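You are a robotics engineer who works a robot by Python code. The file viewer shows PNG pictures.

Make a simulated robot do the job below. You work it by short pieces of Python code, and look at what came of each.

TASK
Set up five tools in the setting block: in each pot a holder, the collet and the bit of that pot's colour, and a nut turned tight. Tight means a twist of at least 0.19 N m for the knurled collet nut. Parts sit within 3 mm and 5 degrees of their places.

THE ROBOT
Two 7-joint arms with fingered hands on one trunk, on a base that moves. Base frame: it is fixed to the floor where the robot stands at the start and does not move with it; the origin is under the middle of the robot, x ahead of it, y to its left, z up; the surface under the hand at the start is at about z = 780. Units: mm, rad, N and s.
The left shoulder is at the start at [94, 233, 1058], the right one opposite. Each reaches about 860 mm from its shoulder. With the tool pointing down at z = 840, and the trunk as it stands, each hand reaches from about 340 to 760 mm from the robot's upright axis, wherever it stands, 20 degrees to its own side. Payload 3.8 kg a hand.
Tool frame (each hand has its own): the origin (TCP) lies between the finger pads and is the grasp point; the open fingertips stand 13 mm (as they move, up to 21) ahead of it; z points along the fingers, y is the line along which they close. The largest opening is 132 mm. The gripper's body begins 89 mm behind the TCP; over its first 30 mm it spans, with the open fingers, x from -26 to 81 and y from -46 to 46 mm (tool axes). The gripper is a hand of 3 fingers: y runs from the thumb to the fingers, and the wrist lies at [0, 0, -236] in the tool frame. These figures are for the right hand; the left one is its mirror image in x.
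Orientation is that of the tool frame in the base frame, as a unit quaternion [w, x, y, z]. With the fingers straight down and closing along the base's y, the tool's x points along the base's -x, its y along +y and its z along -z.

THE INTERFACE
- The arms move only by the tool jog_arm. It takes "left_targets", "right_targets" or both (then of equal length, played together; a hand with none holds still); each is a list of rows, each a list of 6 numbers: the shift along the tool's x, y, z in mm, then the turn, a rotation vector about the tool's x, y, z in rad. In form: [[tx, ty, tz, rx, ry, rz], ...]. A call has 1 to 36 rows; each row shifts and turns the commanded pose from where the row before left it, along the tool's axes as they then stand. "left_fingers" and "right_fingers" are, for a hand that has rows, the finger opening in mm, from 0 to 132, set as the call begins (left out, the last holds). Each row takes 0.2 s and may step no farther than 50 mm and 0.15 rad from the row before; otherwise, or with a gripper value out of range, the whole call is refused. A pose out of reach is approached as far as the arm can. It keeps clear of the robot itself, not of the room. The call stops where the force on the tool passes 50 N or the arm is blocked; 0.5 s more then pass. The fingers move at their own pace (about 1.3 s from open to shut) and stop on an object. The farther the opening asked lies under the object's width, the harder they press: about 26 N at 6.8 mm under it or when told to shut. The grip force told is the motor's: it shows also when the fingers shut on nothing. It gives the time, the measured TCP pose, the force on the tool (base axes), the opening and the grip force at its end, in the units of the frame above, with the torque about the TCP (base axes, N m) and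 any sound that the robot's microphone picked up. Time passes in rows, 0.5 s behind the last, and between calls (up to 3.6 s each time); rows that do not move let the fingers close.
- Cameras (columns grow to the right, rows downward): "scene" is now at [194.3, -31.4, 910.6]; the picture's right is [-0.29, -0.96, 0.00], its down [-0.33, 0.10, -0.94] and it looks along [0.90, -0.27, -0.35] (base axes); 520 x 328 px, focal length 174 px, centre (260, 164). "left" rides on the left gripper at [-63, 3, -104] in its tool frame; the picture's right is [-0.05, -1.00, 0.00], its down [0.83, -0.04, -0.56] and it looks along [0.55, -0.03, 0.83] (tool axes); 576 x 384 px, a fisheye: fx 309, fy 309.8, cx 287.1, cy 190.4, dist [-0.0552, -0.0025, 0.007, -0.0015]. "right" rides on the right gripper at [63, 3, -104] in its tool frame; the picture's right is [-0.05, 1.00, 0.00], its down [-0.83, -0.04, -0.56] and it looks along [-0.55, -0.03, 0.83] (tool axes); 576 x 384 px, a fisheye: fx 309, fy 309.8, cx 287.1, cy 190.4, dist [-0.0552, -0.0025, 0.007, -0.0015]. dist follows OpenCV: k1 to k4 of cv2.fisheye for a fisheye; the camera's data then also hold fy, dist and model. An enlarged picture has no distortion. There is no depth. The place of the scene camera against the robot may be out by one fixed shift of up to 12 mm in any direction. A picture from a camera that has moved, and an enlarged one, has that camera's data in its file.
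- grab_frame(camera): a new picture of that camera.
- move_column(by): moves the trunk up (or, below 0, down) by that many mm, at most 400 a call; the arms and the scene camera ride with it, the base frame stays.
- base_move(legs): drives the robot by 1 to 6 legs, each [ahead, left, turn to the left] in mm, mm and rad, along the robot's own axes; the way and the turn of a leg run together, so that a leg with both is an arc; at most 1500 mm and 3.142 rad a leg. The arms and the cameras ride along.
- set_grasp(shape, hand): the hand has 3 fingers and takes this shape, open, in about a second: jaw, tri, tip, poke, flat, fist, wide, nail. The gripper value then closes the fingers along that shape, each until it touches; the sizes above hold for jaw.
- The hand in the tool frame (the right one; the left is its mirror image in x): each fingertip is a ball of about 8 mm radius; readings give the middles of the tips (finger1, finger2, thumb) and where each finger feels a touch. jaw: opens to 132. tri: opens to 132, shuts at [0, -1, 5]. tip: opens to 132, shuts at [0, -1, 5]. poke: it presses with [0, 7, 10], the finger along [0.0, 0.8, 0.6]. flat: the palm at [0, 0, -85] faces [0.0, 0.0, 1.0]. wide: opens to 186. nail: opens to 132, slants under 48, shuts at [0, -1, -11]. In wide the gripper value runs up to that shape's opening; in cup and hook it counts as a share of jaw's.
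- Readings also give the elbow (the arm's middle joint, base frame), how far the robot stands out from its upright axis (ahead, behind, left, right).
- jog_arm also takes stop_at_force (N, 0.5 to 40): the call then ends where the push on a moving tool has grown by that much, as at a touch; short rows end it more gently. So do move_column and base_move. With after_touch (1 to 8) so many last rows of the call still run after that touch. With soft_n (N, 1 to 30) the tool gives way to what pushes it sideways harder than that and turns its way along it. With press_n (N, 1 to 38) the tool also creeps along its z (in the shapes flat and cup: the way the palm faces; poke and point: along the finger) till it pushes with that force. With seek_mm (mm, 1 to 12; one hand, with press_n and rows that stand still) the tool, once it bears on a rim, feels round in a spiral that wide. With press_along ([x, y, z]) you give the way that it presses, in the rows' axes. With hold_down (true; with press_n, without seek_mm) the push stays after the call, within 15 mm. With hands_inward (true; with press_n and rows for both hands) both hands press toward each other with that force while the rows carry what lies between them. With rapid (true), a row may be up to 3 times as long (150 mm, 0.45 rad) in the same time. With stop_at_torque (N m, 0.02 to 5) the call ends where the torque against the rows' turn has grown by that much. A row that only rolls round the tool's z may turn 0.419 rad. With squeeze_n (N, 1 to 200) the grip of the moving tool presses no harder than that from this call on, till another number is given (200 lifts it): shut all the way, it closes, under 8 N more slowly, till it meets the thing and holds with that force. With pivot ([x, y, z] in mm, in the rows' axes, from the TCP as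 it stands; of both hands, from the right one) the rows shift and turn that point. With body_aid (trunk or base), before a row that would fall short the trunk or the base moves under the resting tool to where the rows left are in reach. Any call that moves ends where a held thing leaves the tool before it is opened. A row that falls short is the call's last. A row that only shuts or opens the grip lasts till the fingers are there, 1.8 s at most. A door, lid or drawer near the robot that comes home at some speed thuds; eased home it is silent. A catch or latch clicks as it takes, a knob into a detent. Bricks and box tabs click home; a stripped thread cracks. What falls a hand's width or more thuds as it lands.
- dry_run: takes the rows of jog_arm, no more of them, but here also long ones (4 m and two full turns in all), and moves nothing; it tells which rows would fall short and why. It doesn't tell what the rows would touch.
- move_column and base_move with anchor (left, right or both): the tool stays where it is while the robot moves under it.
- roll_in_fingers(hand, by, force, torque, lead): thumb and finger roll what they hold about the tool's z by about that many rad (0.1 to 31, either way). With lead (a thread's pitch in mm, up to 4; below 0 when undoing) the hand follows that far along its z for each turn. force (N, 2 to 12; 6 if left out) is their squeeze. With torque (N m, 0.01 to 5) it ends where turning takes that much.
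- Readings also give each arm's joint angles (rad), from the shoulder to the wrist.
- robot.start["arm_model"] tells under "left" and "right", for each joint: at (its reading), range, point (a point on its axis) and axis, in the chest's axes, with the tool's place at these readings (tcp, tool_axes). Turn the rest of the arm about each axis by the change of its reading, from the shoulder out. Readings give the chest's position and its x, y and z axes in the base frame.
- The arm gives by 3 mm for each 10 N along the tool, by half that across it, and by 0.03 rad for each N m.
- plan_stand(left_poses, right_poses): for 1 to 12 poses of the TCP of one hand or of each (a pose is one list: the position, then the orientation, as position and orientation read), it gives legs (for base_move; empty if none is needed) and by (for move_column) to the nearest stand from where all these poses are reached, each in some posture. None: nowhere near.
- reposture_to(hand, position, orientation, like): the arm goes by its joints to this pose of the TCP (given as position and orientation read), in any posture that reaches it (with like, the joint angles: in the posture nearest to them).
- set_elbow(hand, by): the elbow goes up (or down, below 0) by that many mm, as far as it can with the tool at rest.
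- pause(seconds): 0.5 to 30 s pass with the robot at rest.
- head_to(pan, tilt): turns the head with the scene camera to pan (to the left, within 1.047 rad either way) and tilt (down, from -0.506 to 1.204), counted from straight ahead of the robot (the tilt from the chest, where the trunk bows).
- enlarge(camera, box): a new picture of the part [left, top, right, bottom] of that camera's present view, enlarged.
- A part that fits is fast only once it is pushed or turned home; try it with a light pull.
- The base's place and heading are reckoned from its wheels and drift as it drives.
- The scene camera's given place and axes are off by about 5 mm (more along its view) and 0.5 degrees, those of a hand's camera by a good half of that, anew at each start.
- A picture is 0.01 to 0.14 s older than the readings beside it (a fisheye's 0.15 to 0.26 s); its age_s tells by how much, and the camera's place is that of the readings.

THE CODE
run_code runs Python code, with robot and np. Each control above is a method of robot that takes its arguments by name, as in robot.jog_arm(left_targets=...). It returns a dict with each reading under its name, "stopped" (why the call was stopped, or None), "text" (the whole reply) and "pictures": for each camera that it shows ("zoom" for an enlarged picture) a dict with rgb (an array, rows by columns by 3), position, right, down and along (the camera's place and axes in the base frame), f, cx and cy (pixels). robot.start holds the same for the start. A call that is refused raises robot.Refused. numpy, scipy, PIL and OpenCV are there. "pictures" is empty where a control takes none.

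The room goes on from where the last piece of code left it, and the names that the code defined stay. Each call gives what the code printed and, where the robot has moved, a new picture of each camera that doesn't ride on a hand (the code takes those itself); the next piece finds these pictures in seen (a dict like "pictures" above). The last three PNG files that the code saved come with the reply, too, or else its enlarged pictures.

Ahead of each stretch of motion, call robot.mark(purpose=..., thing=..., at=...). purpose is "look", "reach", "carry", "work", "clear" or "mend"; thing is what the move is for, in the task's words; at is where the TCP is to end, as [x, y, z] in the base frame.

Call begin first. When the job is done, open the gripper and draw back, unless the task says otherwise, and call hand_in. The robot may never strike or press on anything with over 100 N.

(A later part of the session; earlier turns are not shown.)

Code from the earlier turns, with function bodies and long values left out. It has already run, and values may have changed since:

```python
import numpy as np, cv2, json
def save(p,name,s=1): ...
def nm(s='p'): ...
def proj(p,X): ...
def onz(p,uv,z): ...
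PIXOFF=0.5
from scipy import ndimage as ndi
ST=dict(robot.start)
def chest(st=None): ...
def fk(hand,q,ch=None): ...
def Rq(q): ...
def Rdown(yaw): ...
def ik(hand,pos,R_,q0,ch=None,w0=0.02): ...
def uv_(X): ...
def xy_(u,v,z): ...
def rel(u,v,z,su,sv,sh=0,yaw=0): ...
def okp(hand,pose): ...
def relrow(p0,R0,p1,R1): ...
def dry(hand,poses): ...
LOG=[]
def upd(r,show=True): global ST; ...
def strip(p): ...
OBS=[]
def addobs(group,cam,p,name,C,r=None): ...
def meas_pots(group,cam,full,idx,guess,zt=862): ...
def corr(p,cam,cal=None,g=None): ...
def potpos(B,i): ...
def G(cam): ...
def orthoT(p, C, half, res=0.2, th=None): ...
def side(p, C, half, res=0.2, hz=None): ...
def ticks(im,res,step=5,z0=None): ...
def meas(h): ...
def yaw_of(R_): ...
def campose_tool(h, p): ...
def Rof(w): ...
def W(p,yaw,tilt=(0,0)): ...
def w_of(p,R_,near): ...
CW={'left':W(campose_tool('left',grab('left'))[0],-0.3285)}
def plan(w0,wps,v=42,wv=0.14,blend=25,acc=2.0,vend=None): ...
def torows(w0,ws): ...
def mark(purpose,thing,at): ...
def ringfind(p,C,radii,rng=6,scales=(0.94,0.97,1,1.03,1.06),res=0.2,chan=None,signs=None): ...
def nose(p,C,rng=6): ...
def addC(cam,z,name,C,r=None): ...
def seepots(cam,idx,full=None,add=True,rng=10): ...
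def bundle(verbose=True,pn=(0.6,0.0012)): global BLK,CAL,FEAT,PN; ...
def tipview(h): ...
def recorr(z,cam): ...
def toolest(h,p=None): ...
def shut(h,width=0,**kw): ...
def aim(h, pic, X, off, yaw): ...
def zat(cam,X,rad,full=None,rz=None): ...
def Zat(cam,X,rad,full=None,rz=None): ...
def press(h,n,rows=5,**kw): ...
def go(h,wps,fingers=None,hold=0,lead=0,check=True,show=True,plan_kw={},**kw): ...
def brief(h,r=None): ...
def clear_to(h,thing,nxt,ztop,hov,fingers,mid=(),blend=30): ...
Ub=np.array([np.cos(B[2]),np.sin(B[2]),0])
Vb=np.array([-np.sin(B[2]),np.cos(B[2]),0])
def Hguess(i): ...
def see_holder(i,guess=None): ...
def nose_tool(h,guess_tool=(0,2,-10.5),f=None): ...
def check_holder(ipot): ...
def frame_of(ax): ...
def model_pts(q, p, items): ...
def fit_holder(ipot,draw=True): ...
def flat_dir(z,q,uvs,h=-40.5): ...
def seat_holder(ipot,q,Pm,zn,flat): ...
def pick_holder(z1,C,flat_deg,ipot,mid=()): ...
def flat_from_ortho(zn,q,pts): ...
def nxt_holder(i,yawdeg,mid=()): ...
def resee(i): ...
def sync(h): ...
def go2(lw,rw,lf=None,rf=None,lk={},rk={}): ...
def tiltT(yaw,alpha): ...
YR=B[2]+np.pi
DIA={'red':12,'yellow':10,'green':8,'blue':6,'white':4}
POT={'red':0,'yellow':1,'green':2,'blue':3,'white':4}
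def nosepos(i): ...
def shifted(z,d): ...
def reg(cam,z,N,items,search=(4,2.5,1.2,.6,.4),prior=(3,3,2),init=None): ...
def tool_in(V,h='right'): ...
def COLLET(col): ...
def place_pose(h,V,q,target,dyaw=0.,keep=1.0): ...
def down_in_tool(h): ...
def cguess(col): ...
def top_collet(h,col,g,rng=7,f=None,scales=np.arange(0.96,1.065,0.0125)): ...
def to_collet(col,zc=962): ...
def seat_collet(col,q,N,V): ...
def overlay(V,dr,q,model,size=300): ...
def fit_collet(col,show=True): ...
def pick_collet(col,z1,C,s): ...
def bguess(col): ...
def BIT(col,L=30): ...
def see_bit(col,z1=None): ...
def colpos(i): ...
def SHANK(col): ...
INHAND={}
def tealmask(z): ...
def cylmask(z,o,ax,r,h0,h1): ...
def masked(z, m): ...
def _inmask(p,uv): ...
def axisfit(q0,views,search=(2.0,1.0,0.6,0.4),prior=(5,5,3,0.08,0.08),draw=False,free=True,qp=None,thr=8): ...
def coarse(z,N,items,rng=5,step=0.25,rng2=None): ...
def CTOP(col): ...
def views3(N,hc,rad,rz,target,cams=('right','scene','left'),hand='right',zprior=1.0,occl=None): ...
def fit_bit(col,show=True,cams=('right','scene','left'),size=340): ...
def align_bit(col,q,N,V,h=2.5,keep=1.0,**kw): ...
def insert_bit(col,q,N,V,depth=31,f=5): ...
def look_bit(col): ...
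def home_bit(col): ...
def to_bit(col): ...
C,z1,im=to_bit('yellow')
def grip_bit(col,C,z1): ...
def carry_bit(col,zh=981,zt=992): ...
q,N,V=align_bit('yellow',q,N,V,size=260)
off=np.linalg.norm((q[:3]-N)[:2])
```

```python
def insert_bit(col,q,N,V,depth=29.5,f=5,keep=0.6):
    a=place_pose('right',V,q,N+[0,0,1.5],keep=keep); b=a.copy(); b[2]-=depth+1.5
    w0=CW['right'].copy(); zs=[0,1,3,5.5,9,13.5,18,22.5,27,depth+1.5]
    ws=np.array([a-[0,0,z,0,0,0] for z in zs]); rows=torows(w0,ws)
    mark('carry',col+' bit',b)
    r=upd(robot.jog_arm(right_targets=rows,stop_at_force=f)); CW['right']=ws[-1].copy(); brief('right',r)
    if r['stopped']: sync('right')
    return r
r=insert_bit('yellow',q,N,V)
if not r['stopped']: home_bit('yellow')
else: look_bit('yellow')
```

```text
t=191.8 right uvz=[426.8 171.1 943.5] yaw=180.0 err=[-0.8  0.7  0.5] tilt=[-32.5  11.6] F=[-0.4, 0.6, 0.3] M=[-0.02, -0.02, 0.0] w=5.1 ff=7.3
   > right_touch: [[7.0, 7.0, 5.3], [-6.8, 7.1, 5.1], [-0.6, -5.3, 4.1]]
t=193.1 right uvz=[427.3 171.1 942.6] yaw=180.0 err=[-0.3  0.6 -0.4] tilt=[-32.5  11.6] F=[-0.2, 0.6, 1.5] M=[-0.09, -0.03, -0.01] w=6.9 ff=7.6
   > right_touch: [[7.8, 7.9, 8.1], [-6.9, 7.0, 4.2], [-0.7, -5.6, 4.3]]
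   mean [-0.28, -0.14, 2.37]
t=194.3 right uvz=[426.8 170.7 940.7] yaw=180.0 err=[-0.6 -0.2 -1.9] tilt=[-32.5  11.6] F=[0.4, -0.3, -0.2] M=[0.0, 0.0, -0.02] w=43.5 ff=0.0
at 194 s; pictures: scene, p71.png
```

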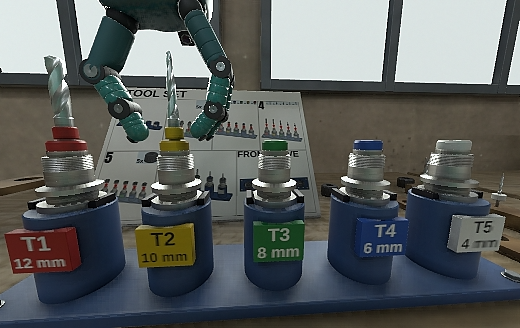

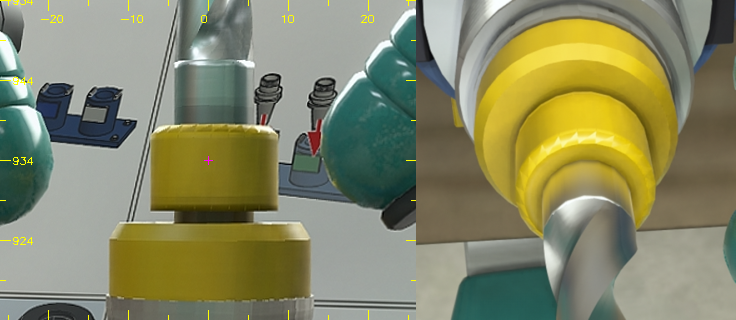

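```python
def fetch_bit(col):
    C,z1,im=to_bit(col); p,R_=campose_tool('right',z1); t=R_.T@(C-p)
    assert np.linalg.norm(t[:2]-[0,2.3])<7
    save(cv2.resize(im,(200,200),interpolation=cv2.INTER_AREA),nm())
    grip_bit(col,C,z1); carry_bit(col)
    return fit_bit(col,size=300)
q,N,V=fetch_bit('green')
```

```text
t=199.2 right uvz=[ 659.3 -355.9  840.2] yaw=179.4 err=[-2.1  0.5 -4.8] tilt=[ 1.6 -2.3] F=[-0.6, -0.7, 0.5] M=[0.03, -0.04, -0.01] w=43.3 ff=0.0
green bit [ 660.03  -357.898  829.081] slope [-0.  0.] 0.068 in tool [ 2.19   2.838 12.228]
t=200.3 right uvz=[ 661.5 -358.   832. ] yaw=179.4 err=[-2.5 -1.  -2.3] tilt=[ 3.9 -0.7] F=[-0.5, 0.1, -0.9] M=[-0.05, 0.0, 0.0] w=30.7 ff=0.1
t=201.8 right uvz=[ 661.6 -357.9  832.2] yaw=179.4 err=[-2.4 -0.9 -2.1] tilt=[ 3.9 -0.7] F=[0.1, 1.7, 0.9] M=[-0.03, -0.01, 0.02] w=8.9 ff=6.8
   > right_touch: [[6.2, 7.8, 4.2], [-6.6, 7.9, 4.4], [-0.8, -4.2, 4.3]]
   tips [[12.1, 12.1, 4.7], [-11.1, 12.5, 5.9], [0.1, -12.8, 3.7]]
t=207.1 right uvz=[423.7  79.  979.8] yaw=179.4 err=[ 2.1  2.4 -1.2] tilt=[-35.4  18.3] F=[0.2, 0.2, 0.2] M=[0.01, 0.03, 0.01] w=5.9 ff=10.3
   > right_touch: [[7.5, 8.4, 4.9], [-6.6, 8.0, 4.9], [0.1, -4.1, 3.8]]
  reg right [0.53 0.   0.96] 0.069;  reg scene [ 1.43 -0.72  0.17] 0.092;  reg left [ 1.58 -2.27  0.64] 0.108;
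tip-bore [-0.898  3.384  2.819] slope [ 0.    -0.017] b [-0.01 -0.16 -0.1  -0.   -0.09  0.01] e 0.061 in tool [-0.271  1.409 50.326] [-0.003  0.055 -0.999]
at 207 s; pictures: scene, p72.png, p73.png
```

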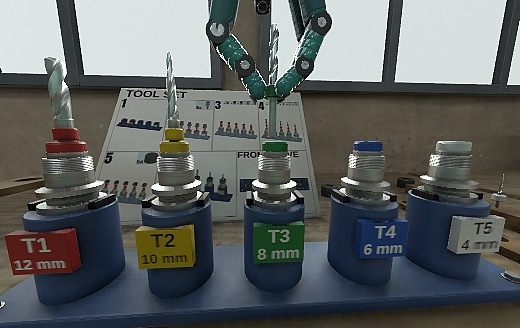

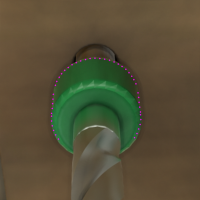

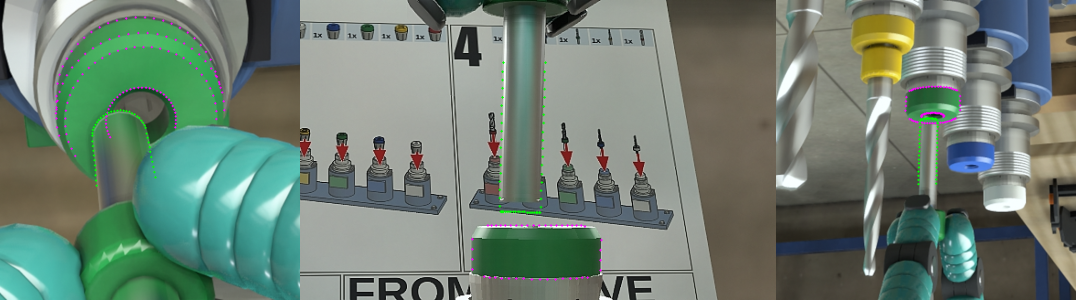

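```python
def fit_bit(col,show=True,cams=('right','scene','left'),size=300,first=False):
    N=colpos(POT[col]); M=SHANK(col); occl=None
    if col in INHAND:
        def occl(z):
            p,R_=campose_tool('right',z); t,a=INHAND[col]; return cylmask(z,p+R_@t,R_@a,DIA[col]/2+0.5,-0.5,45)
    V,dr=views3(N,14,17,28,CTOP(col),cams,occl=occl); p,R_=tool_in(V)
    if col in INHAND:
        t,a=INHAND[col]; a=R_@a; q=np.r_[p+R_@t,a[:2]/a[2]]; rng=1.0
    else:
        a=R_@[0,0.045,-1]; q=np.r_[p+R_@[0,1,47.5],a[:2]/a[2]]; rng=4.0
    # direction from the hand camera, then the best depth along that ray by the two side views
    gr=coarse(V['right'],q,M['right'],rng=rng,step=0.12); o=V['right']['position']; d=(gr-o)/np.linalg.norm(gr-o)
    sc=np.zeros(81); ts=np.linspace(-4,4,81)
    for c in cams[1:]:
        z=V[c]; g=ndi.gaussian_filter(z['rgb'].astype(np.float32),(1.2,1.2,0)); gy,gx=np.gradient(g,axis=(0,1))
        for i,t in enumerate(ts):
            P_,N_,_,I_=model_pts(np.r_[gr+d*t,q[3:]],z,M[c]); U=proj(z,P_)-PIXOFF
            tg=np.where((I_==0)[:,None],[0,0,1.],np.cross(N_,[0,0,1.])); tt=proj(z,P_+tg*.5)-proj(z,P_); nn=np.c_[tt[:,1],-tt[:,0]]; nn/=np.linalg.norm(nn,axis=1,keepdims=True)
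            xi=np.clip(np.round(U[:,0]).astype(int),0,g.shape[1]-1); yi=np.clip(np.round(U[:,1]).astype(int),0,g.shape[0]-1)
            m=np.linalg.norm(gx[yi,xi]*nn[:,0,None]+gy[yi,xi]*nn[:,1,None],axis=-1); sc[i]+=(m/(m+5)).mean()
    sc=ndi.gaussian_filter1d(sc,1.5)-0.003*np.abs(ts); q[:3]=gr+d*ts[sc.argmax()]
    q,b,e,_=axisfit(q,[(V[c],M[c]) for c in V],search=(.7,.5),free=False,prior=(1,1,.5,.02,.02))
    q,b,e,_=axisfit(q,[(V[c],M[c]) for c in V],search=(.4,.3),prior=(1,1,.5,.02,.02))
    INHAND[col]=(R_.T@(q[:3]-p),R_.T@np.r_[q[3:],1])
    print('tip-bore',uv_(q[:3]-N),'slope',uv_(np.r_[q[3:],0])[:2],'b',np.round(b,2),'e',round(e,3),'in tool',*INHAND[col])
    if show: overlay(V,dr,q,M,size)
    return q,N,V
q,N,V=fit_bit('green')
q,N,V=align_bit('green',q,N,V,h=3.0)
```

```text
reg right [ 0.53 -0.    0.97] 0.061;  reg scene [ 1.92 -0.8   0.17] 0.082;  reg left [ 1.55 -2.35  0.61] 0.103;
tip-bore [-0.26   3.331  4.733] slope [-0.011 -0.019] b [ 0.01 -0.03 -0.11 -0.   -0.16  0.03] e 0.06 in tool [ 0.36   1.531 48.4  ] [-0.014  0.057 -0.999]
t=208.6 right uvz=[424.8  76.3 977.8] yaw=179.4 err=[ 2.4  2.1 -1.4] tilt=[-51.   33.2] F=[0.5, 0.6, 0.2] M=[0.0, -0.03, -0.01] w=5.9 ff=9.5
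   > right_touch: [[6.7, 8.3, 5.1], [-6.4, 8.1, 5.4], [0.0, -4.9, 4.0]]
  reg right [ 1.07 -2.23  1.13] 0.07;  reg scene [ 1.42 -0.68  0.18] 0.069;  reg left [ 1.47 -2.4   0.55] 0.094;
tip-bore [ 0.314 -1.346  1.961] slope [0.002 0.005] b [ 0.04  0.01 -0.12  0.   -0.23  0.03] e 0.051 in tool [-0.092  1.526 49.514] [-0.014  0.056 -0.998]
at 209 s; pictures: scene, p74.png, p75.png
```

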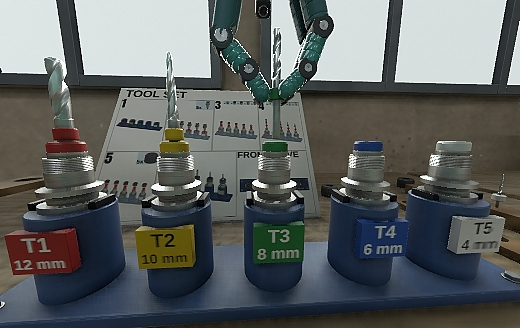

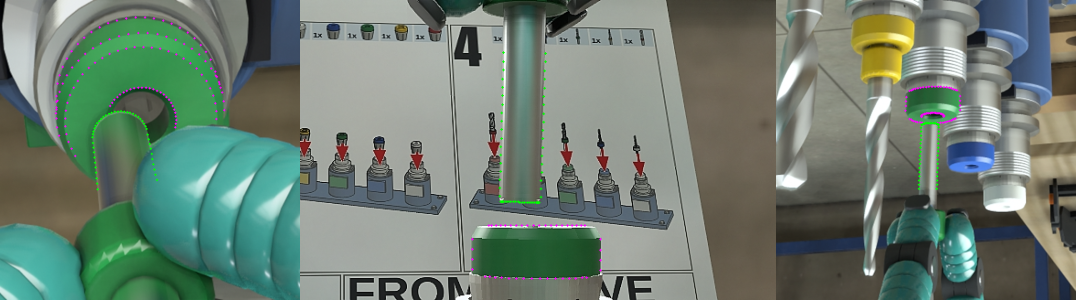

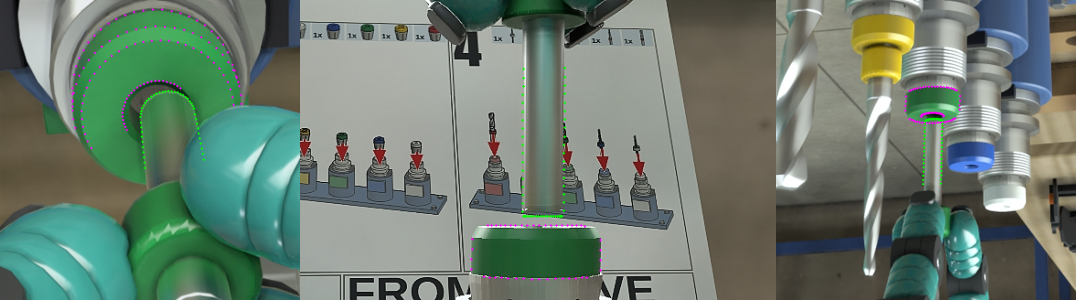

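```python
q[:3]+=xy_(0.3,0,0.5)
r=insert_bit('green',q,N,V,depth=30)
if not r['stopped']: home_bit('green')
else: look_bit('green')
```

```text
t=210.3 right uvz=[424.9  77.  973.8] yaw=179.4 err=[ 2.9  1.4 27.1] tilt=[-51.   33.2] F=[0.2, 1.2, 0.7] M=[0.0, 0.02, -0.03] w=7.4 ff=9.9
   > right_touch: [[7.0, 8.2, 3.5], [-7.4, 8.2, 4.1], [0.0, -3.8, 4.3]]
   > stopped in row 6 (right hand): the force on the tool changed by as much as was asked; the commanded pose now lies on the row's line, as far along as the tool got
at 210 s; pictures: scene, p76.png
```

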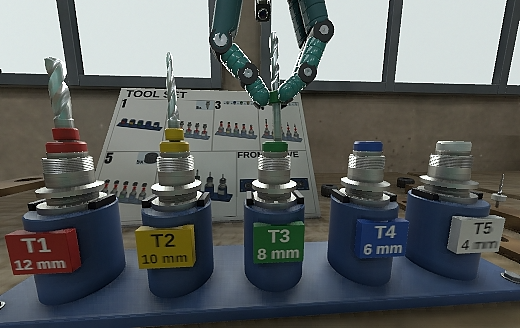

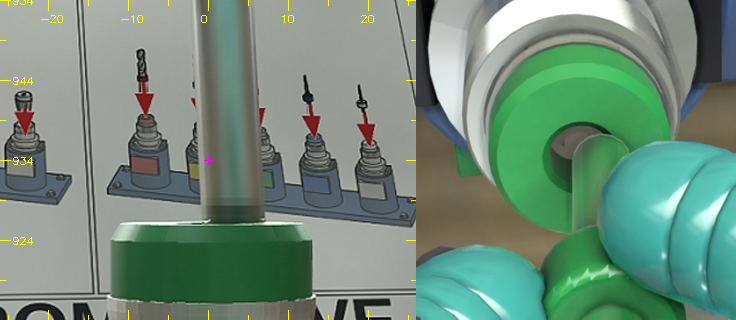

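```python
w=CW['right'].copy(); w[2]+=5
mark('mend','green bit',w); go('right',[w],hold=5,plan_kw=dict(v=5,acc=1))
def fit_bit_wide(col,slopes=(-0.08,-0.04,0,0.04,0.08),**kw):
    # search the in-hand pose anew, from the hand camera's view of the shank
    t,a=INHAND[col]; z=Zat('right',colpos(POT[col])+[0,0,14],21,None,rz=28); z['mask']=tealmask(z); p,R_=campose_tool('right',z)
    a3=R_@a; g=coarse(z,np.r_[p+R_@t,a3[:2]/a3[2]],SHANK(col)['right'],rng=5,step=0.15); g=onz(z,proj(z,g),(p+R_@t)[2]); t2=R_.T@(g-p)
    piv=t+a/np.linalg.norm(a)*43; a2=piv-t2; INHAND[col]=(t2,a2/np.linalg.norm(a2)); print('guess',*INHAND[col])
    return fit_bit(col,**kw)
q,N,V=fit_bit_wide('green',size=380)
```

```text
t=211.7 right uvz=[426.2  74.  977.3] yaw=179.4 err=[ 3.2 -3.7 -2.2] tilt=[-51.   33.2] F=[0.2, -0.8, -0.6] M=[0.01, 0.02, 0.01] w=7.4 ff=9.9
   > right_touch: [[7.0, 8.1, 4.1], [-7.3, 7.5, 3.5], [-0.4, -4.5, 4.3]]
guess [-1.467  3.342 49.643] [ 0.018  0.014 -1.   ]
  reg right [-0.23 -0.65  1.72] 0.071;  reg scene [ 1.49 -0.76  0.21] 0.105;  reg left [ 1.44 -2.52  0.55] 0.077;
tip-bore [-0.268 -3.88   4.04 ] slope [0.017 0.049] b [ 0.   -0.04 -0.12 -0.   -0.2  -0.11] e 0.056 in tool [-0.815  3.45  48.045] [ 0.002  0.011 -1.001]
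at 212 s; pictures: scene, p77.png
```

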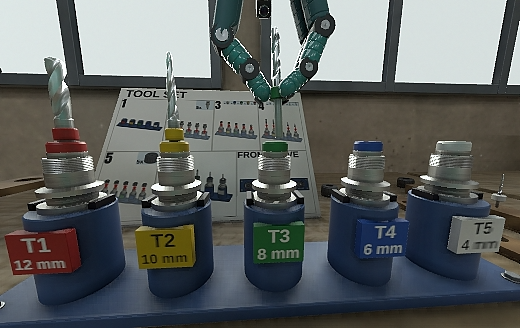

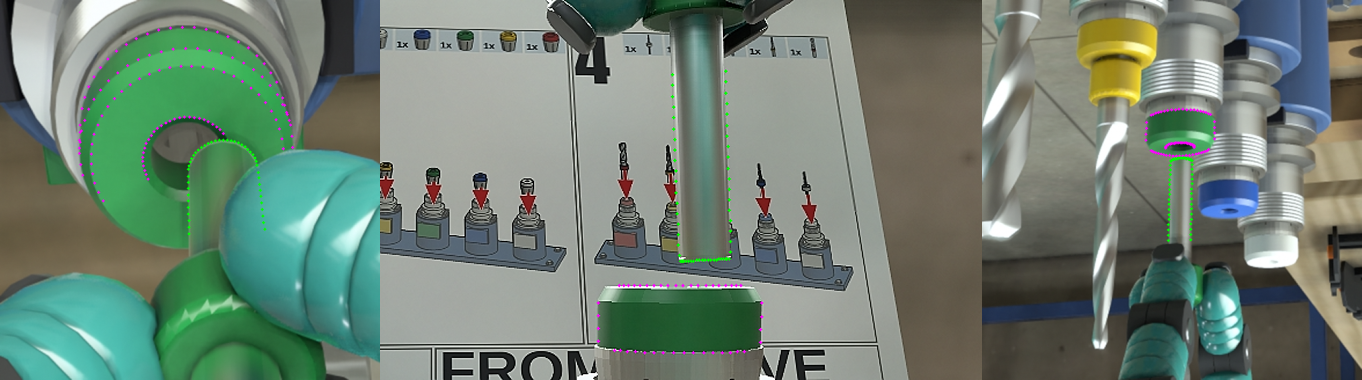

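```python
def servo_bit(col,q,N,V,hs=(3.2,2.4,1.8,1.5),tol=0.65,purpose='carry'):
    for k,h in enumerate(hs):
        d=uv_(q[:3]-N); keep=1.0 if np.hypot(*q[3:])>0.022 else 0.0
        if np.hypot(*d[:2])<tol and d[2]<4.5 and keep==0: break
        tg=place_pose('right',V,q,N+[0,0,h],keep=keep); c=uv_(tg[:3]-CW['right'][:3])
        mark(purpose,col+' bit',tg); go('right',[tg],hold=4,plan_kw=dict(v=6,wv=0.03,acc=1),show=False)
        q,N,V=fit_bit(col,show=False)
    return q,N,V
q,N,V=servo_bit('green',q,N,V,purpose='mend')
q,N,V=fit_bit('green')
```

```text
reg right [-0.5  -1.39  1.96] 0.059;  reg scene [ 1.85 -0.8   0.16] 0.111;  reg left [ 1.55 -2.23  0.71] 0.09;
tip-bore [-0.787  2.219  4.213] slope [-0.006 -0.031] b [ 0.02  0.04 -0.1   0.   -0.24  0.01] e 0.054 in tool [-0.332  2.627 48.353] [-0.003  0.037 -1.   ]
  reg right [ 0.51 -0.32  1.38] 0.066;  reg scene [ 1.37 -0.74  0.18] 0.071;  reg left [ 1.39 -2.71  0.56] 0.098;
tip-bore [ 0.135 -0.806  2.28 ] slope [-0.011  0.003] b [ 0.03 -0.02 -0.07 -0.   -0.21 -0.02] e 0.055 in tool [-0.122  2.666 48.233] [-0.011  0.035 -0.999]
  reg right [ 0.18 -0.91  0.21] 0.075;  reg scene [ 1.5  -0.77  0.2 ] 0.093;  reg left [ 1.47 -2.23  0.72] 0.101;
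tip-bore [0.192 0.219 1.222] slope [0.    0.002] b [ 0.01  0.01 -0.09 -0.   -0.17  0.07] e 0.045 in tool [ 0.104  2.67  47.493] [ 0.001  0.036 -0.999]
  reg right [ 0.18 -0.91  0.2 ] 0.075;  reg scene [ 1.61 -0.78  0.17] 0.091;  reg left [ 1.49 -2.29  0.67] 0.105;
tip-bore [0.245 0.215 1.262] slope [-0.004  0.002] b [ 0.01 -0.01 -0.07 -0.   -0.15  0.06] e 0.039 in tool [ 0.153  2.674 47.457] [-0.003  0.036 -0.999]
at 216 s; pictures: scene, p78.png
```

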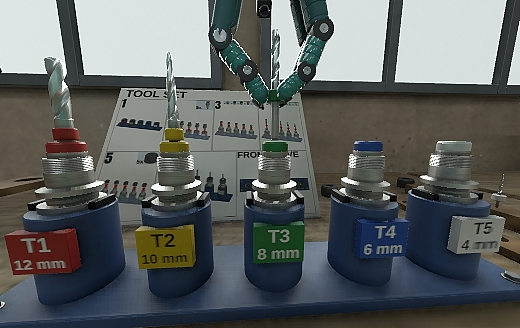

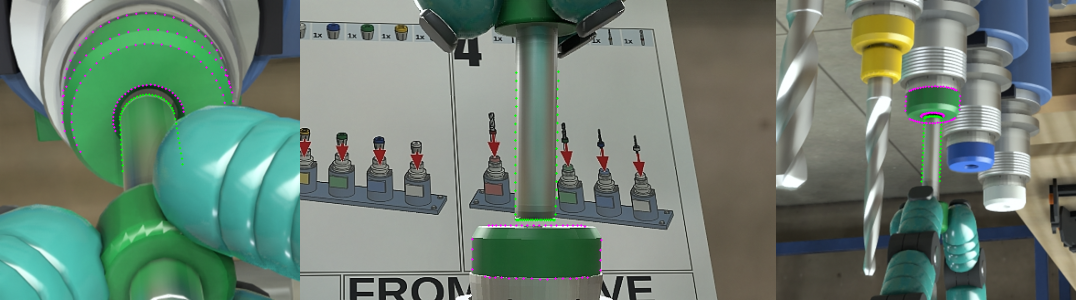

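```python
def insert_bit(col,q,N,V,depth=30,f=5):
    d=q[:3]-N; a=CW['right'].copy(); a[:2]-=0.5*d[:2]; tot=depth+d[2]
    w0=CW['right'].copy(); zs=[1,2.5,5,8.5,13,17.5,22,26.5,tot-1.5,tot]
    ws=np.array([a-[0,0,z,0,0,0] for z in zs]); rows=torows(w0,ws)
    mark('carry',col+' bit',ws[-1])
    r=upd(robot.jog_arm(right_targets=rows,stop_at_force=f)); CW['right']=ws[-1].copy(); brief('right',r)
    if r['stopped']: sync('right')
    return r
r=insert_bit('green',q,N,V)
if not r['stopped']: home_bit('green')
else: look_bit('green')
```

```text
t=218.0 right uvz=[422.8  77.4 943.8] yaw=179.3 err=[ 0.4 -0.7 -1.5] tilt=[-36.7  10.5] F=[-0.4, -0.4, -1.0] M=[0.0, -0.03, -0.01] w=6.6 ff=10.0
   > right_touch: [[6.9, 8.0, 4.8], [-7.1, 8.1, 4.8], [-0.3, -3.7, 4.0]]
t=219.0 right uvz=[423.   78.2 941.7] yaw=179.3 err=[ 0.8 -0.  -3.6] tilt=[-36.7  10.5] F=[1.2, -0.3, 2.1] M=[-0.02, 0.02, -0.01] w=6.6 ff=10.4
   > right_touch: [[7.6, 7.9, 5.4], [-6.4, 7.1, 7.1], [-0.1, -4.1, 4.4]]
   mean [-0.09, 0.21, 0.72]
t=220.4 right uvz=[424.1  77.7 939.6] yaw=179.3 err=[ 0.9 -0.8 -2.1] tilt=[-36.7  10.5] F=[-0.5, 0.3, 0.4] M=[-0.01, -0.04, -0.01] w=43.2 ff=0.1
at 220 s; pictures: scene, p79.png
```

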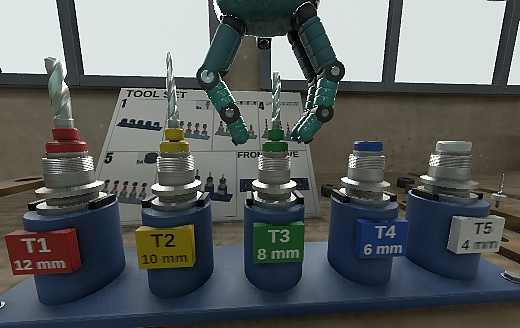

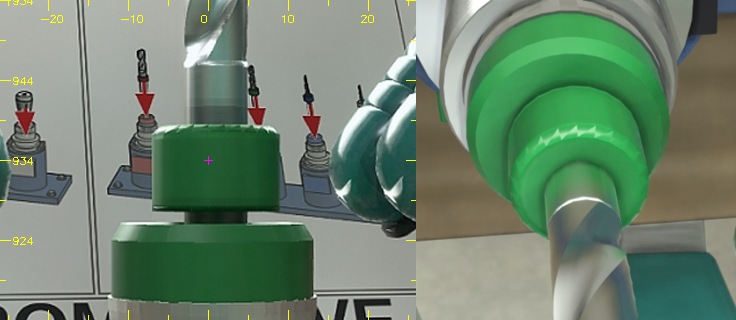

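```python
carry_bit.__defaults__=(983,992)
q,N,V=fetch_bit('blue')
```

```text
t=224.5 right uvz=[ 457.7 -355.4  845.8] yaw=179.9 err=[ 0.7 -1.7  0.8] tilt=[-1.   6.2] F=[0.3, -0.2, 0.6] M=[0.02, -0.03, -0.04] w=42.8 ff=0.0
blue bit [ 457.296 -357.459  829.01 ] slope [-0. -0.] 0.078 in tool [ 1.35   2.196 16.213]
t=225.8 right uvz=[ 460.4 -355.1  828.8] yaw=179.9 err=[ 2.1 -1.9 -1.5] tilt=[-1.   6.2] F=[0.7, -0.6, 0.1] M=[0.01, -0.02, 0.01] w=29.0 ff=0.0
t=227.1 right uvz=[ 460.4 -355.3  828.9] yaw=179.9 err=[ 2.  -2.1 -1.4] tilt=[-2.6  8.6] F=[0.7, -0.2, 0.8] M=[0.02, 0.0, -0.04] w=5.1 ff=7.3
   > right_touch: [[5.4, 5.4, 5.5], [-7.8, 7.2, 6.1], [-0.8, -7.2, 3.7]]
   tips [[12.4, 8.1, 6.6], [-12.3, 10.6, 5.6], [0.1, -13.9, 3.3]]
t=231.4 right uvz=[422.  -22.  983.9] yaw=179.5 err=[-0.6 -2.7  0.9] tilt=[-32.8   9.7] F=[0.2, 0.5, -0.5] M=[0.01, 0.0, 0.01] w=4.4 ff=6.7
   > right_touch: [[7.2, 5.6, 5.2], [-7.0, 7.2, 5.2], [-0.7, -5.7, 4.9]]
  reg right [-0.42  0.4   1.52] 0.065;  reg scene [ 0.48 -0.63  0.23] 0.091;  reg left [ 0.89 -1.34  0.74] 0.101;
tip-bore [ 5.664 -0.576 12.193] slope [ 0.001 -0.01 ] b [ 0.08  0.08  0.08 -0.02 -0.12 -0.01] e 0.1 in tool [ 5.111 -0.971 45.651] [ 0.004  0.043 -0.999]
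at 231 s; pictures: scene, p80.png, p81.png
```

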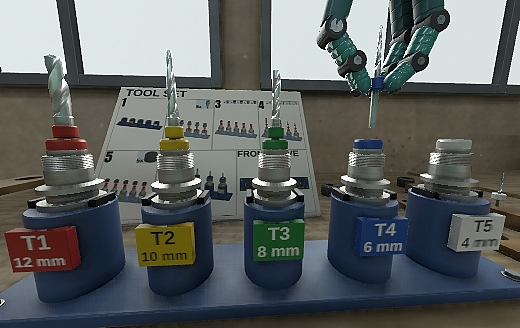

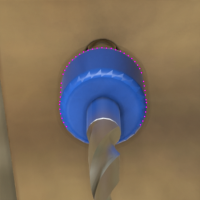

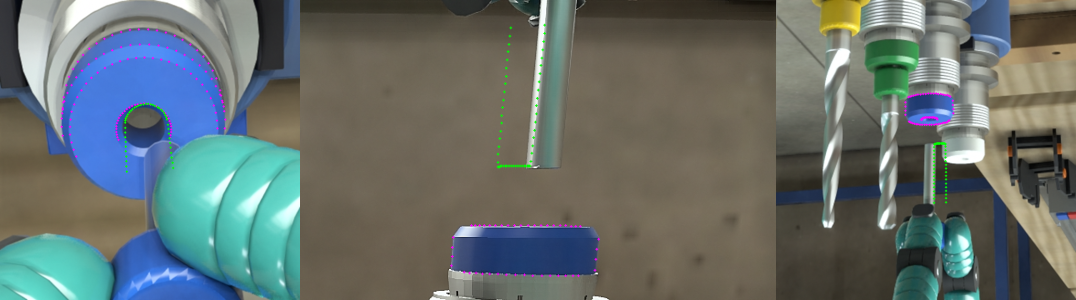

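```python
def seed_bit(col):
    N=colpos(POT[col]); V,dr=views3(N,14,17,28,CTOP(col)); p,R_=tool_in(V); M=SHANK(col)
    a=R_@[0,0.04,-1]; q=np.r_[p+R_@[0,1,46.5],a[:2]/a[2]]
    gs=coarse(V['scene'],q,M['scene'],rng=4,step=0.2)
    # along the scene ray, the place that the hand camera's edges like best
    o=V['scene']['position']; d=(gs-o)/np.linalg.norm(gs-o); z=V['right']; best=None
    g=ndi.gaussian_filter(z['rgb'].astype(np.float32),(2,2,0)); gy,gx=np.gradient(g,axis=(0,1)); gx[z['mask']]=0; gy[z['mask']]=0
    for t in np.linspace(-4,4,81):
        P_,N_,_,I_=model_pts(np.r_[gs+d*t,q[3:]],z,M['right']); U=proj(z,P_)-PIXOFF
        xi=np.clip(np.round(U[:,0]).astype(int),0,575); yi=np.clip(np.round(U[:,1]).astype(int),0,575)
        m=np.linalg.norm(np.hypot(gx[yi,xi],gy[yi,xi]),axis=-1); s=(m/(m+3)).mean()
        if best is None or s>best[0]: best=(s,t)
    X=gs+d*best[1]; INHAND[col]=(R_.T@(X-p),np.array([0,0.04,-1])); print('seed',INHAND[col][0])
seed_bit('blue'); q,N,V=fit_bit('blue')
```

```text
reg right [-0.42  0.4   1.52] 0.061;  reg scene [ 0.48 -0.62  0.24] 0.083;  reg left [ 0.83 -1.57  0.68] 0.093;
seed [-0.601  1.311 46.322]
  reg right [-0.44  0.4   1.47] 0.065;  reg scene [ 0.54 -0.66  0.24] 0.093;  reg left [ 0.92 -1.49  0.73] 0.092;
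tip-bore [ 0.02  -2.792 11.552] slope [-0.016  0.01 ] b [-0.01 -0.15 -0.09  0.   -0.08 -0.05] e 0.071 in tool [-0.534  1.27  46.393] [-0.013  0.022 -1.   ]
at 231 s; pictures: p82.png
```

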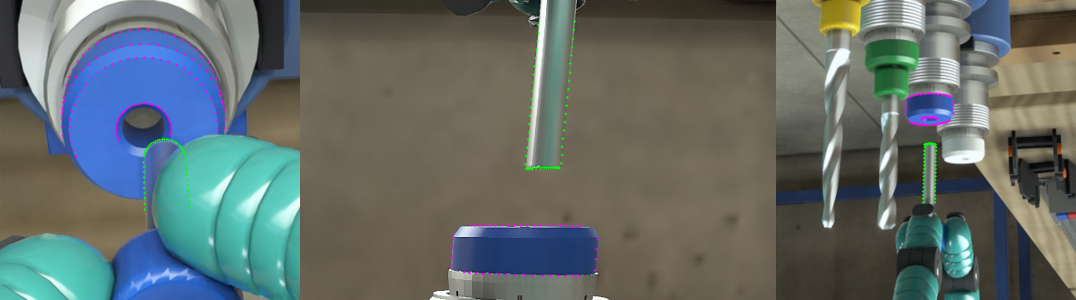

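```python
def finish_bit(col,q,N,V):
    q,N,V=servo_bit(col,q,N,V,tol=0.6)
    d=q[:3]-N
    if np.hypot(*d[:2])<0.65 and 0.3<d[2]<4.5:
        r=insert_bit(col,q,N,V,depth=29.5)
        if not r['stopped']: home_bit(col); return True
        look_bit(col)
    else: fit_bit(col)
    return False
ok=finish_bit('blue',q,N,V); print(ok)
```

```text
reg right [-0.09 -0.82  0.74] 0.062;  reg scene [ 0.48 -0.7   0.24] 0.1;  reg left [ 0.98 -1.55  0.8 ] 0.07;
tip-bore [0.001 1.791 2.458] slope [-0.014  0.011] b [-0.02 -0.01 -0.02  0.01 -0.09 -0.09] e 0.053 in tool [-0.658  1.288 46.251] [-0.011  0.021 -1.   ]
  reg right [-0.92 -0.68  0.6 ] 0.066;  reg scene [ 0.41 -0.63  0.21] 0.113;  reg left [ 0.85 -1.55  0.6 ] 0.104;
tip-bore [-0.1   -0.269  2.374] slope [-0.015  0.009] b [ 0.01 -0.03 -0.04  0.   -0.11  0.03] e 0.044 in tool [-0.598  1.305 46.268] [-0.012  0.023 -1.   ]
t=236.5 right uvz=[422.9 -17.6 942.5] yaw=179.5 err=[ 1.3  0.1 -0.2] tilt=[-32.8   9.7] F=[0.1, 0.3, 0.1] M=[0.01, 0.0, -0.02] w=4.6 ff=7.2
   > right_touch: [[7.8, 4.8, 4.7], [-7.8, 7.3, 4.4], [-0.9, -6.1, 4.2]]
t=237.5 right uvz=[423.4 -17.6 942.8] yaw=179.5 err=[ 1.8 -0.1  0.1] tilt=[-32.8   9.7] F=[0.1, -1.0, 2.5] M=[-0.02, 0.03, 0.0] w=5.6 ff=9.8
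   > right_touch: [[6.7, 5.2, 5.1], [-7.0, 8.4, 8.2], [-1.1, -4.6, 3.4]]
   mean [0.25, -1.03, 2.12]
t=239.0 right uvz=[422.5 -18.2 940.9] yaw=179.5 err=[-1.1 -0.2 -1.9] tilt=[-32.8   9.7] F=[1.0, -0.3, -0.6] M=[-0.02, 0.0, -0.04] w=42.2 ff=0.0
True
at 239 s; pictures: scene, p83.png
```

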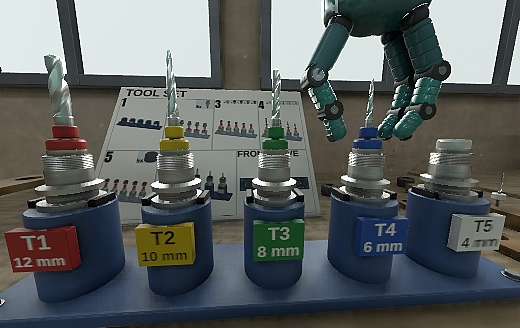

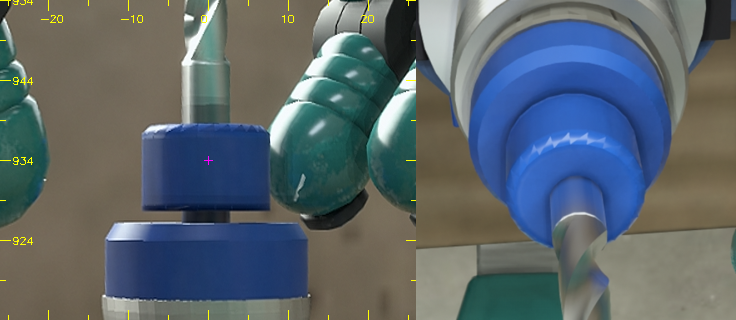

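```python
def fetch_bit(col):
    C,z1,im=to_bit(col); p,R_=campose_tool('right',z1); t=R_.T@(C-p)
    assert np.linalg.norm(t[:2]-[0,2.3])<7
    save(cv2.resize(im,(200,200),interpolation=cv2.INTER_AREA),nm())
    grip_bit(col,C,z1); carry_bit(col); seed_bit(col)
    return fit_bit(col,size=340)
q,N,V=fetch_bit('white')
```

```text
t=242.6 right uvz=[ 523.2 -354.9  846.7] yaw=179.5 err=[-1.6  0.2  1.7] tilt=[-4.3 -1.3] F=[0.4, 0.6, -0.3] M=[-0.01, -0.03, -0.03] w=41.7 ff=0.0
white bit [ 523.414 -357.594  829.088] slope [-0.  0.] 0.025 in tool [ 1.992  2.687 17.308]
t=243.8 right uvz=[ 525.1 -355.   830.6] yaw=179.5 err=[-1.6  0.5  1.4] tilt=[-3.9  0.7] F=[0.5, -0.9, -0.1] M=[0.0, 0.0, -0.05] w=29.7 ff=0.1
t=245.3 right uvz=[ 524.3 -354.4  829.7] yaw=179.5 err=[-2.2  1.4  0.5] tilt=[-4.3 -1.3] F=[-0.8, -0.8, 0.9] M=[0.03, 0.01, 0.0] w=6.8 ff=6.9
   > right_touch: [[6.0, 6.6, 4.5], [-5.9, 6.4, 4.7], [1.3, -6.5, 3.8]]
   tips [[11.9, 9.7, 5.4], [-11.6, 8.7, 5.0], [0.5, -13.4, 3.9]]
t=249.5 right uvz=[ 423.3 -113.6  984.4] yaw=179.4 err=[2.6 0.1 1.4] tilt=[-36.1  14.4] F=[-0.3, -0.5, 0.1] M=[0.01, -0.01, 0.01] w=7.2 ff=7.3
   > right_touch: [[6.5, 7.7, 5.3], [-5.5, 6.0, 4.6], [1.4, -5.9, 4.0]]
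  reg right [0.93 0.13 0.63] 0.06;  reg scene [ 0.82 -0.54  0.15] 0.106;  reg left [ 2.7  -1.34  0.82] 0.106;
seed [ 0.866  1.463 46.09 ]
  reg right [0.92 0.13 0.61] 0.062;  reg scene [ 0.76 -0.48  0.19] 0.053;  reg left [ 2.72 -1.24  0.84] 0.115;
tip-bore [ 0.449  0.347 11.931] slope [-0.009  0.032] b [-0.1  -0.08 -0.12  0.    0.04 -0.1 ] e 0.06 in tool [ 0.43   1.351 46.036] [-0.013  0.003 -1.   ]
at 250 s; pictures: scene, p84.png, p85.png
```

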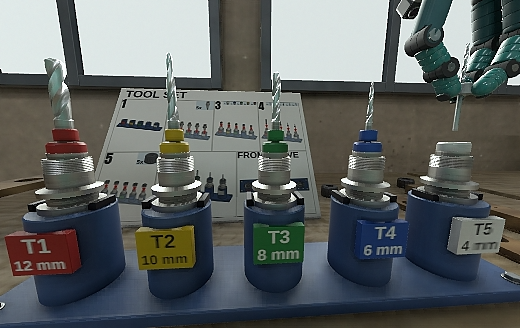

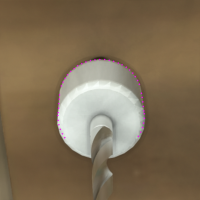

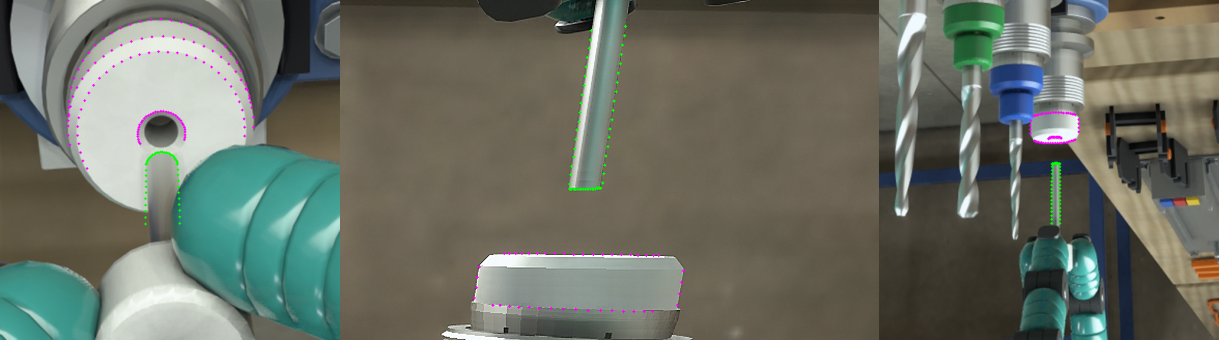

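```python
ok=finish_bit('white',q,N,V); print(ok)
```

```text
reg right [ 1.24 -0.87  1.13] 0.06;  reg scene [ 0.91 -0.65  0.18] 0.069;  reg left [ 2.62 -1.43  0.86] 0.114;
tip-bore [-1.64   0.459  2.355] slope [ 0.011 -0.029] b [ 0.04  0.03 -0.12  0.01 -0.1   0.14] e 0.053 in tool [ 0.084  1.342 46.617] [ 0.001  0.031 -1.   ]
  reg right [ 1.47 -2.43  0.92] 0.057;  reg scene [ 0.9  -0.64  0.17] 0.084;  reg left [ 2.67 -1.38  0.96] 0.098;
tip-bore [-0.289 -1.303  3.103] slope [-0.018  0.029] b [-0.05  0.03 -0.12 -0.   -0.01  0.03] e 0.057 in tool [ 0.334  1.297 45.951] [-0.014  0.009 -1.   ]
  reg right [ 1.33 -0.35  0.87] 0.059;  reg scene [ 0.8  -0.52  0.16] 0.071;  reg left [ 2.71 -1.17  0.96] 0.098;
tip-bore [0.41  0.641 1.718] slope [ 0.01  -0.004] b [-0.05 -0.06 -0.12  0.   -0.08 -0.08] e 0.07 in tool [ 0.376  1.324 46.218] [-0.01   0.011 -1.   ]
  reg right [-0.25 -0.83  0.75] 0.059;  reg scene [ 0.89 -0.63  0.2 ] 0.047;  reg left [ 2.78 -1.3   0.9 ] 0.097;
tip-bore [ 0.218 -1.309  1.538] slope [ 0.013 -0.008] b [-0.04 -0.05 -0.11 -0.   -0.1  -0.11] e 0.049 in tool [ 0.301  1.297 46.334] [-0.009  0.018 -1.   ]
  reg right [-0.26 -0.83  0.71] 0.06;  reg scene [ 0.86 -0.58  0.19] 0.054;  reg left [ 2.81 -1.07  0.95] 0.103;
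tip-bore [ 0.204 -1.312  1.556] slope [ 0.015 -0.009] b [-0.03 -0.03 -0.11 -0.   -0.1  -0.09] e 0.048 in tool [ 0.274  1.3   46.351] [-0.008  0.019 -1.   ]
False
at 255 s; pictures: scene, p86.png
```

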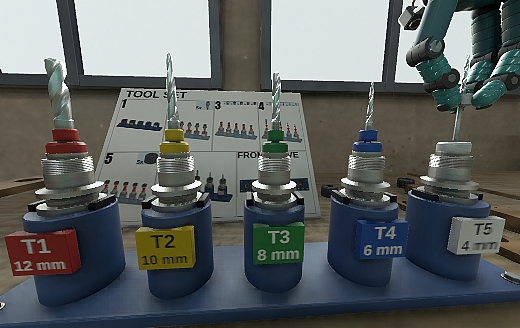

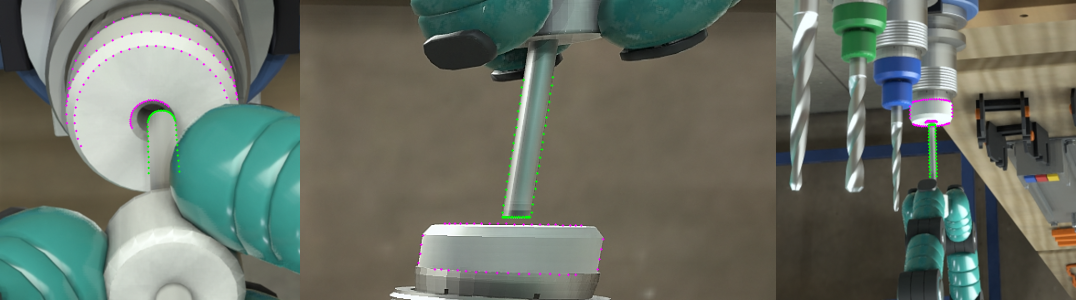

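```python
r=upd(robot.pause(seconds=1.0)); brief('right'); q,N,V=fit_bit('white',show=False)
for l in LOG[-7:]: print(l['time_s'],l['right_position'],l['right_joint angles'],l['chest position'])
```

```text
t=255.9 right uvz=[ 423.9 -117.9  973.1] yaw=179.4 err=[ 0.6 -2.   0.2] tilt=[-4.1 23. ] F=[0.2, -0.1, -0.4] M=[0.01, -0.02, -0.03] w=5.9 ff=7.6
  reg right [-0.28 -0.84  0.74] 0.047;  reg scene [ 0.83 -0.56  0.16] 0.111;  reg left [ 2.73 -1.14  0.97] 0.103;
tip-bore [-0.322 -1.27   1.302] slope [0.028 0.007] b [-0.02 -0.04 -0.12  0.   -0.02 -0.15] e 0.055 in tool [-0.288  1.275 46.679] [ 0.005  0.003 -1.   ]
245.3 [379.6, -506.3, 829.7] [1.494, 1.799, -1.089, 1.749, -1.379, 1.398, -1.201] [128.5, 70.3, 1047.5]
249.5 [362.9, -245.8, 984.4] [2.049, 1.487, -0.934, 2.243, -1.086, 1.833, -0.23] [128.5, 69.7, 1049.3]
251.0 [360.6, -247.7, 975.5] [2.007, 1.525, -0.925, 2.26, -1.089, 1.785, -0.262] [128.5, 69.6, 1049.3]
252.3 [361.0, -247.4, 975.7] [2.025, 1.499, -0.934, 2.267, -1.105, 1.812, -0.23] [128.5, 69.6, 1049.3]
253.8 [363.5, -248.0, 974.8] [2.005, 1.508, -0.93, 2.244, -1.091, 1.796, -0.258] [128.5, 69.7, 1049.3]
254.9 [362.0, -250.0, 973.0] [2.004, 1.515, -0.929, 2.246, -1.091, 1.796, -0.265] [128.5, 69.6, 1049.3]
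255.9 [362.1, -250.0, 973.1] [2.004, 1.515, -0.929, 2.246, -1.091, 1.796, -0.265] [128.5, 69.6, 1049.3]
at 256 s; pictures: scene, 915_zoom.png, 917_zoom.png, 919_zoom.png
```

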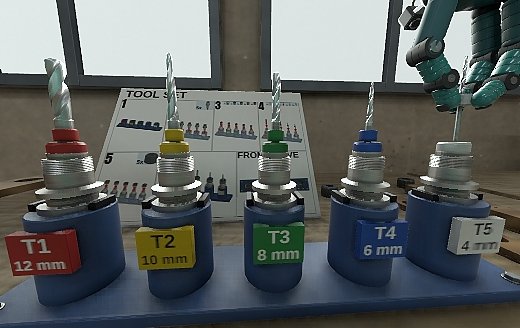

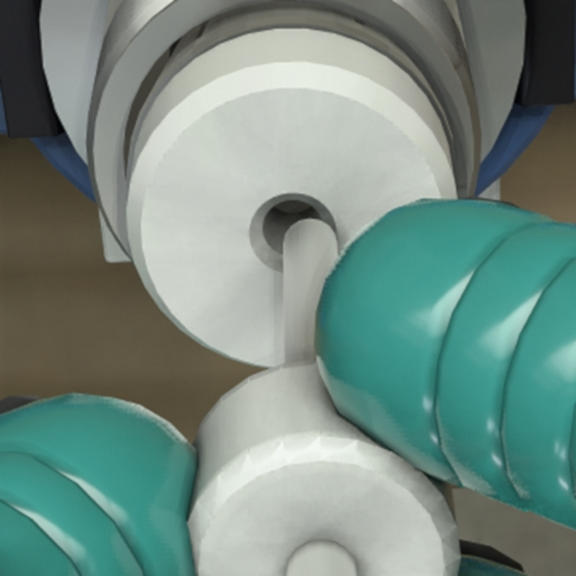

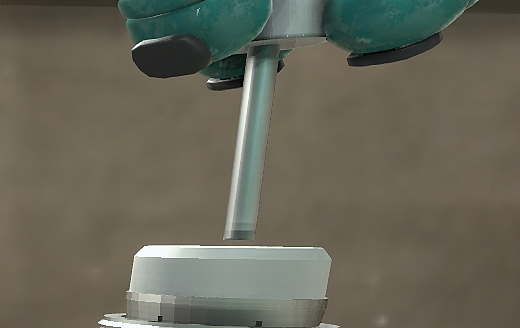

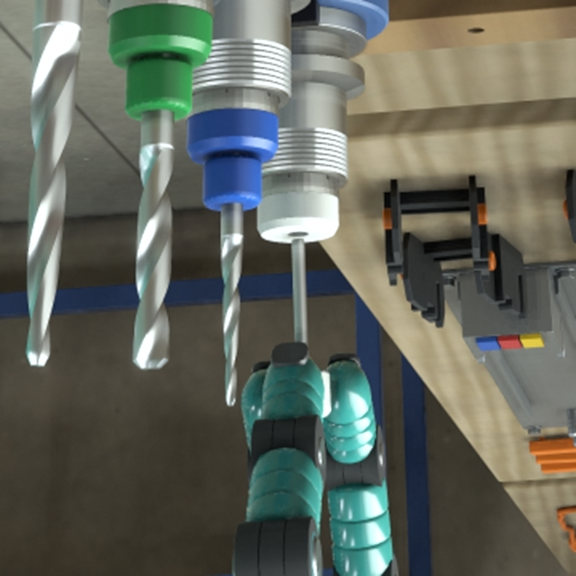

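```python
def insert_bit(col,q,N,V,depth=29.5,f=3,gain=0.7):
    d=q[:3]-N; a=CW['right'].copy(); a[:2]-=gain*d[:2]; tot=depth+d[2]
    w0=CW['right'].copy(); zs=[0.2,1.2,2.8,5.2,8.5,13,17.5,22,26.5,tot-1.2,tot]
    ws=np.array([a-[0,0,z,0,0,0] for z in zs]); rows=torows(w0,ws)
    mark('carry',col+' bit',ws[-1])
    r=upd(robot.jog_arm(right_targets=rows,stop_at_force=f)); CW['right']=ws[-1].copy(); brief('right',r)
    if r['stopped']: sync('right')
    return r
q[:3]=N+xy_(0,-1.3,1.4)
r=insert_bit('white',q,N,V)
if not r['stopped']: home_bit('white')
else: look_bit('white')
```

```text
t=258.4 right uvz=[ 424.8 -114.7  943.5] yaw=179.4 err=[ 2.1 -0.2  1.5] tilt=[-4.1 23. ] F=[0.4, -0.2, 0.2] M=[-0.03, 0.02, 0.02] w=6.0 ff=6.7
   > right_touch: [[7.3, 6.0, 4.9], [-5.6, 5.9, 4.7], [0.6, -5.6, 4.0]]
t=259.7 right uvz=[ 424.8 -116.9  942.4] yaw=179.4 err=[ 1.4 -2.3  0.4] tilt=[-6.4 21.4] F=[-1.3, -0.3, 2.6] M=[-0.01, -0.02, 0.0] w=6.3 ff=10.4
   > right_touch: [[6.2, 7.1, 8.4], [-6.2, 4.7, 5.3], [0.4, -5.9, 4.0]]
   mean [-0.25, -0.2, 2.33]
t=261.1 right uvz=[ 424.1 -115.8  941. ] yaw=179.4 err=[-0.3  1.3 -1.4] tilt=[-4.1 23. ] F=[-0.1, 0.4, -0.7] M=[-0.01, 0.0, 0.03] w=42.3 ff=0.0
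at 261 s; pictures: scene, p87.png
```

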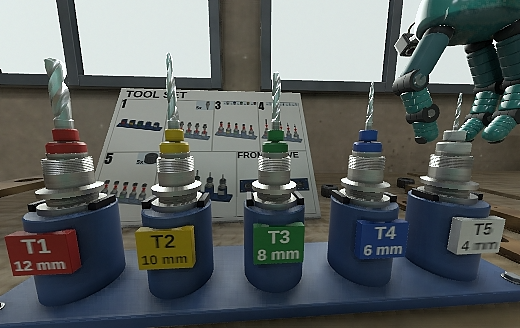

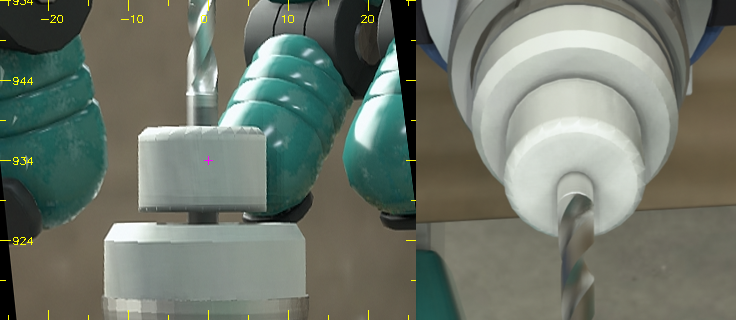

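```python
o=[o for o in OBS if o['g']==1 and o['cam']=='right'][0]['p']
pf=dict(robot.start['pictures']['right']); pf.update({k:o[k] for k in('position','right','down','along')}); pf=corr(strip(pf),'right')
NUT={k:onz(pf,np.array(uv)/1.5,808) for k,uv in {'A':(415,347),'B':(320,409),'C':(473,414),'D':(232,378)}.items()}
NUT['E']=onz(G('left'),(497,118),808)
for k,v in NUT.items(): print(k,uv_(v))
YN=YR-np.pi/2
w=CW['right'].copy(); a=w.copy(); a[2]+=12; out=W(w[:3]+Ub*50,YR); out[2]=965
hov=W([*NUT['A'][:2],862],YN); via=W(xy_(590,-150,935),YN+0.35)
mark('reach','nut',hov)
r=go('right',[a,out,via,hov],fingers=60,plan_kw=dict(blend=[10,25,50]),squeeze_n=200)
r=upd(robot.set_grasp(shape='tip',hand='right')); brief('right',r); print(ST['right_fingertips'],ST['right_joint angles'],uv_(ST['right_elbow']))
Rf=G('right'); z1=Zat('right',NUT['A']-[0,0,8],32,Rf)
save(np.hstack([Rf['rgb'],ticks(orthoT(z1,NUT['A'],28.8,0.15),0.15)]),nm())
```

```text
A [ 680.882 -118.921  808.   ]
B [ 796.498 -266.117  808.   ]
C [814.415 -45.502 808.   ]
D [ 734.752 -388.471  808.   ]
E [810.442 399.77  808.   ]
t=264.5 right uvz=[ 680.2 -118.   859.9] yaw=89.4 err=[-0.4  1.1 -2.1] tilt=[ 2.8 -0.5] F=[-0.8, 0.3, 0.0] M=[-0.04, -0.01, 0.04] w=59.4 ff=0.0
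t=265.4 right uvz=[ 680.  -117.8  860.1] yaw=89.5 err=[-0.5  1.3 -1.9] tilt=[ 2.3 -3.3] F=[-0.1, 0.0, -0.6] M=[-0.04, -0.01, 0.02] w=131.7 ff=0.0
[[12.7, 73.0, 6.6], [-11.8, 73.1, 6.3], [-0.3, -74.8, 4.7]] [1.927, 1.031, -1.196, 1.267, -1.541, 1.648, 0.688] [ 429.201 -280.801 1069.7  ]
at 265 s; pictures: scene, p88.png
```

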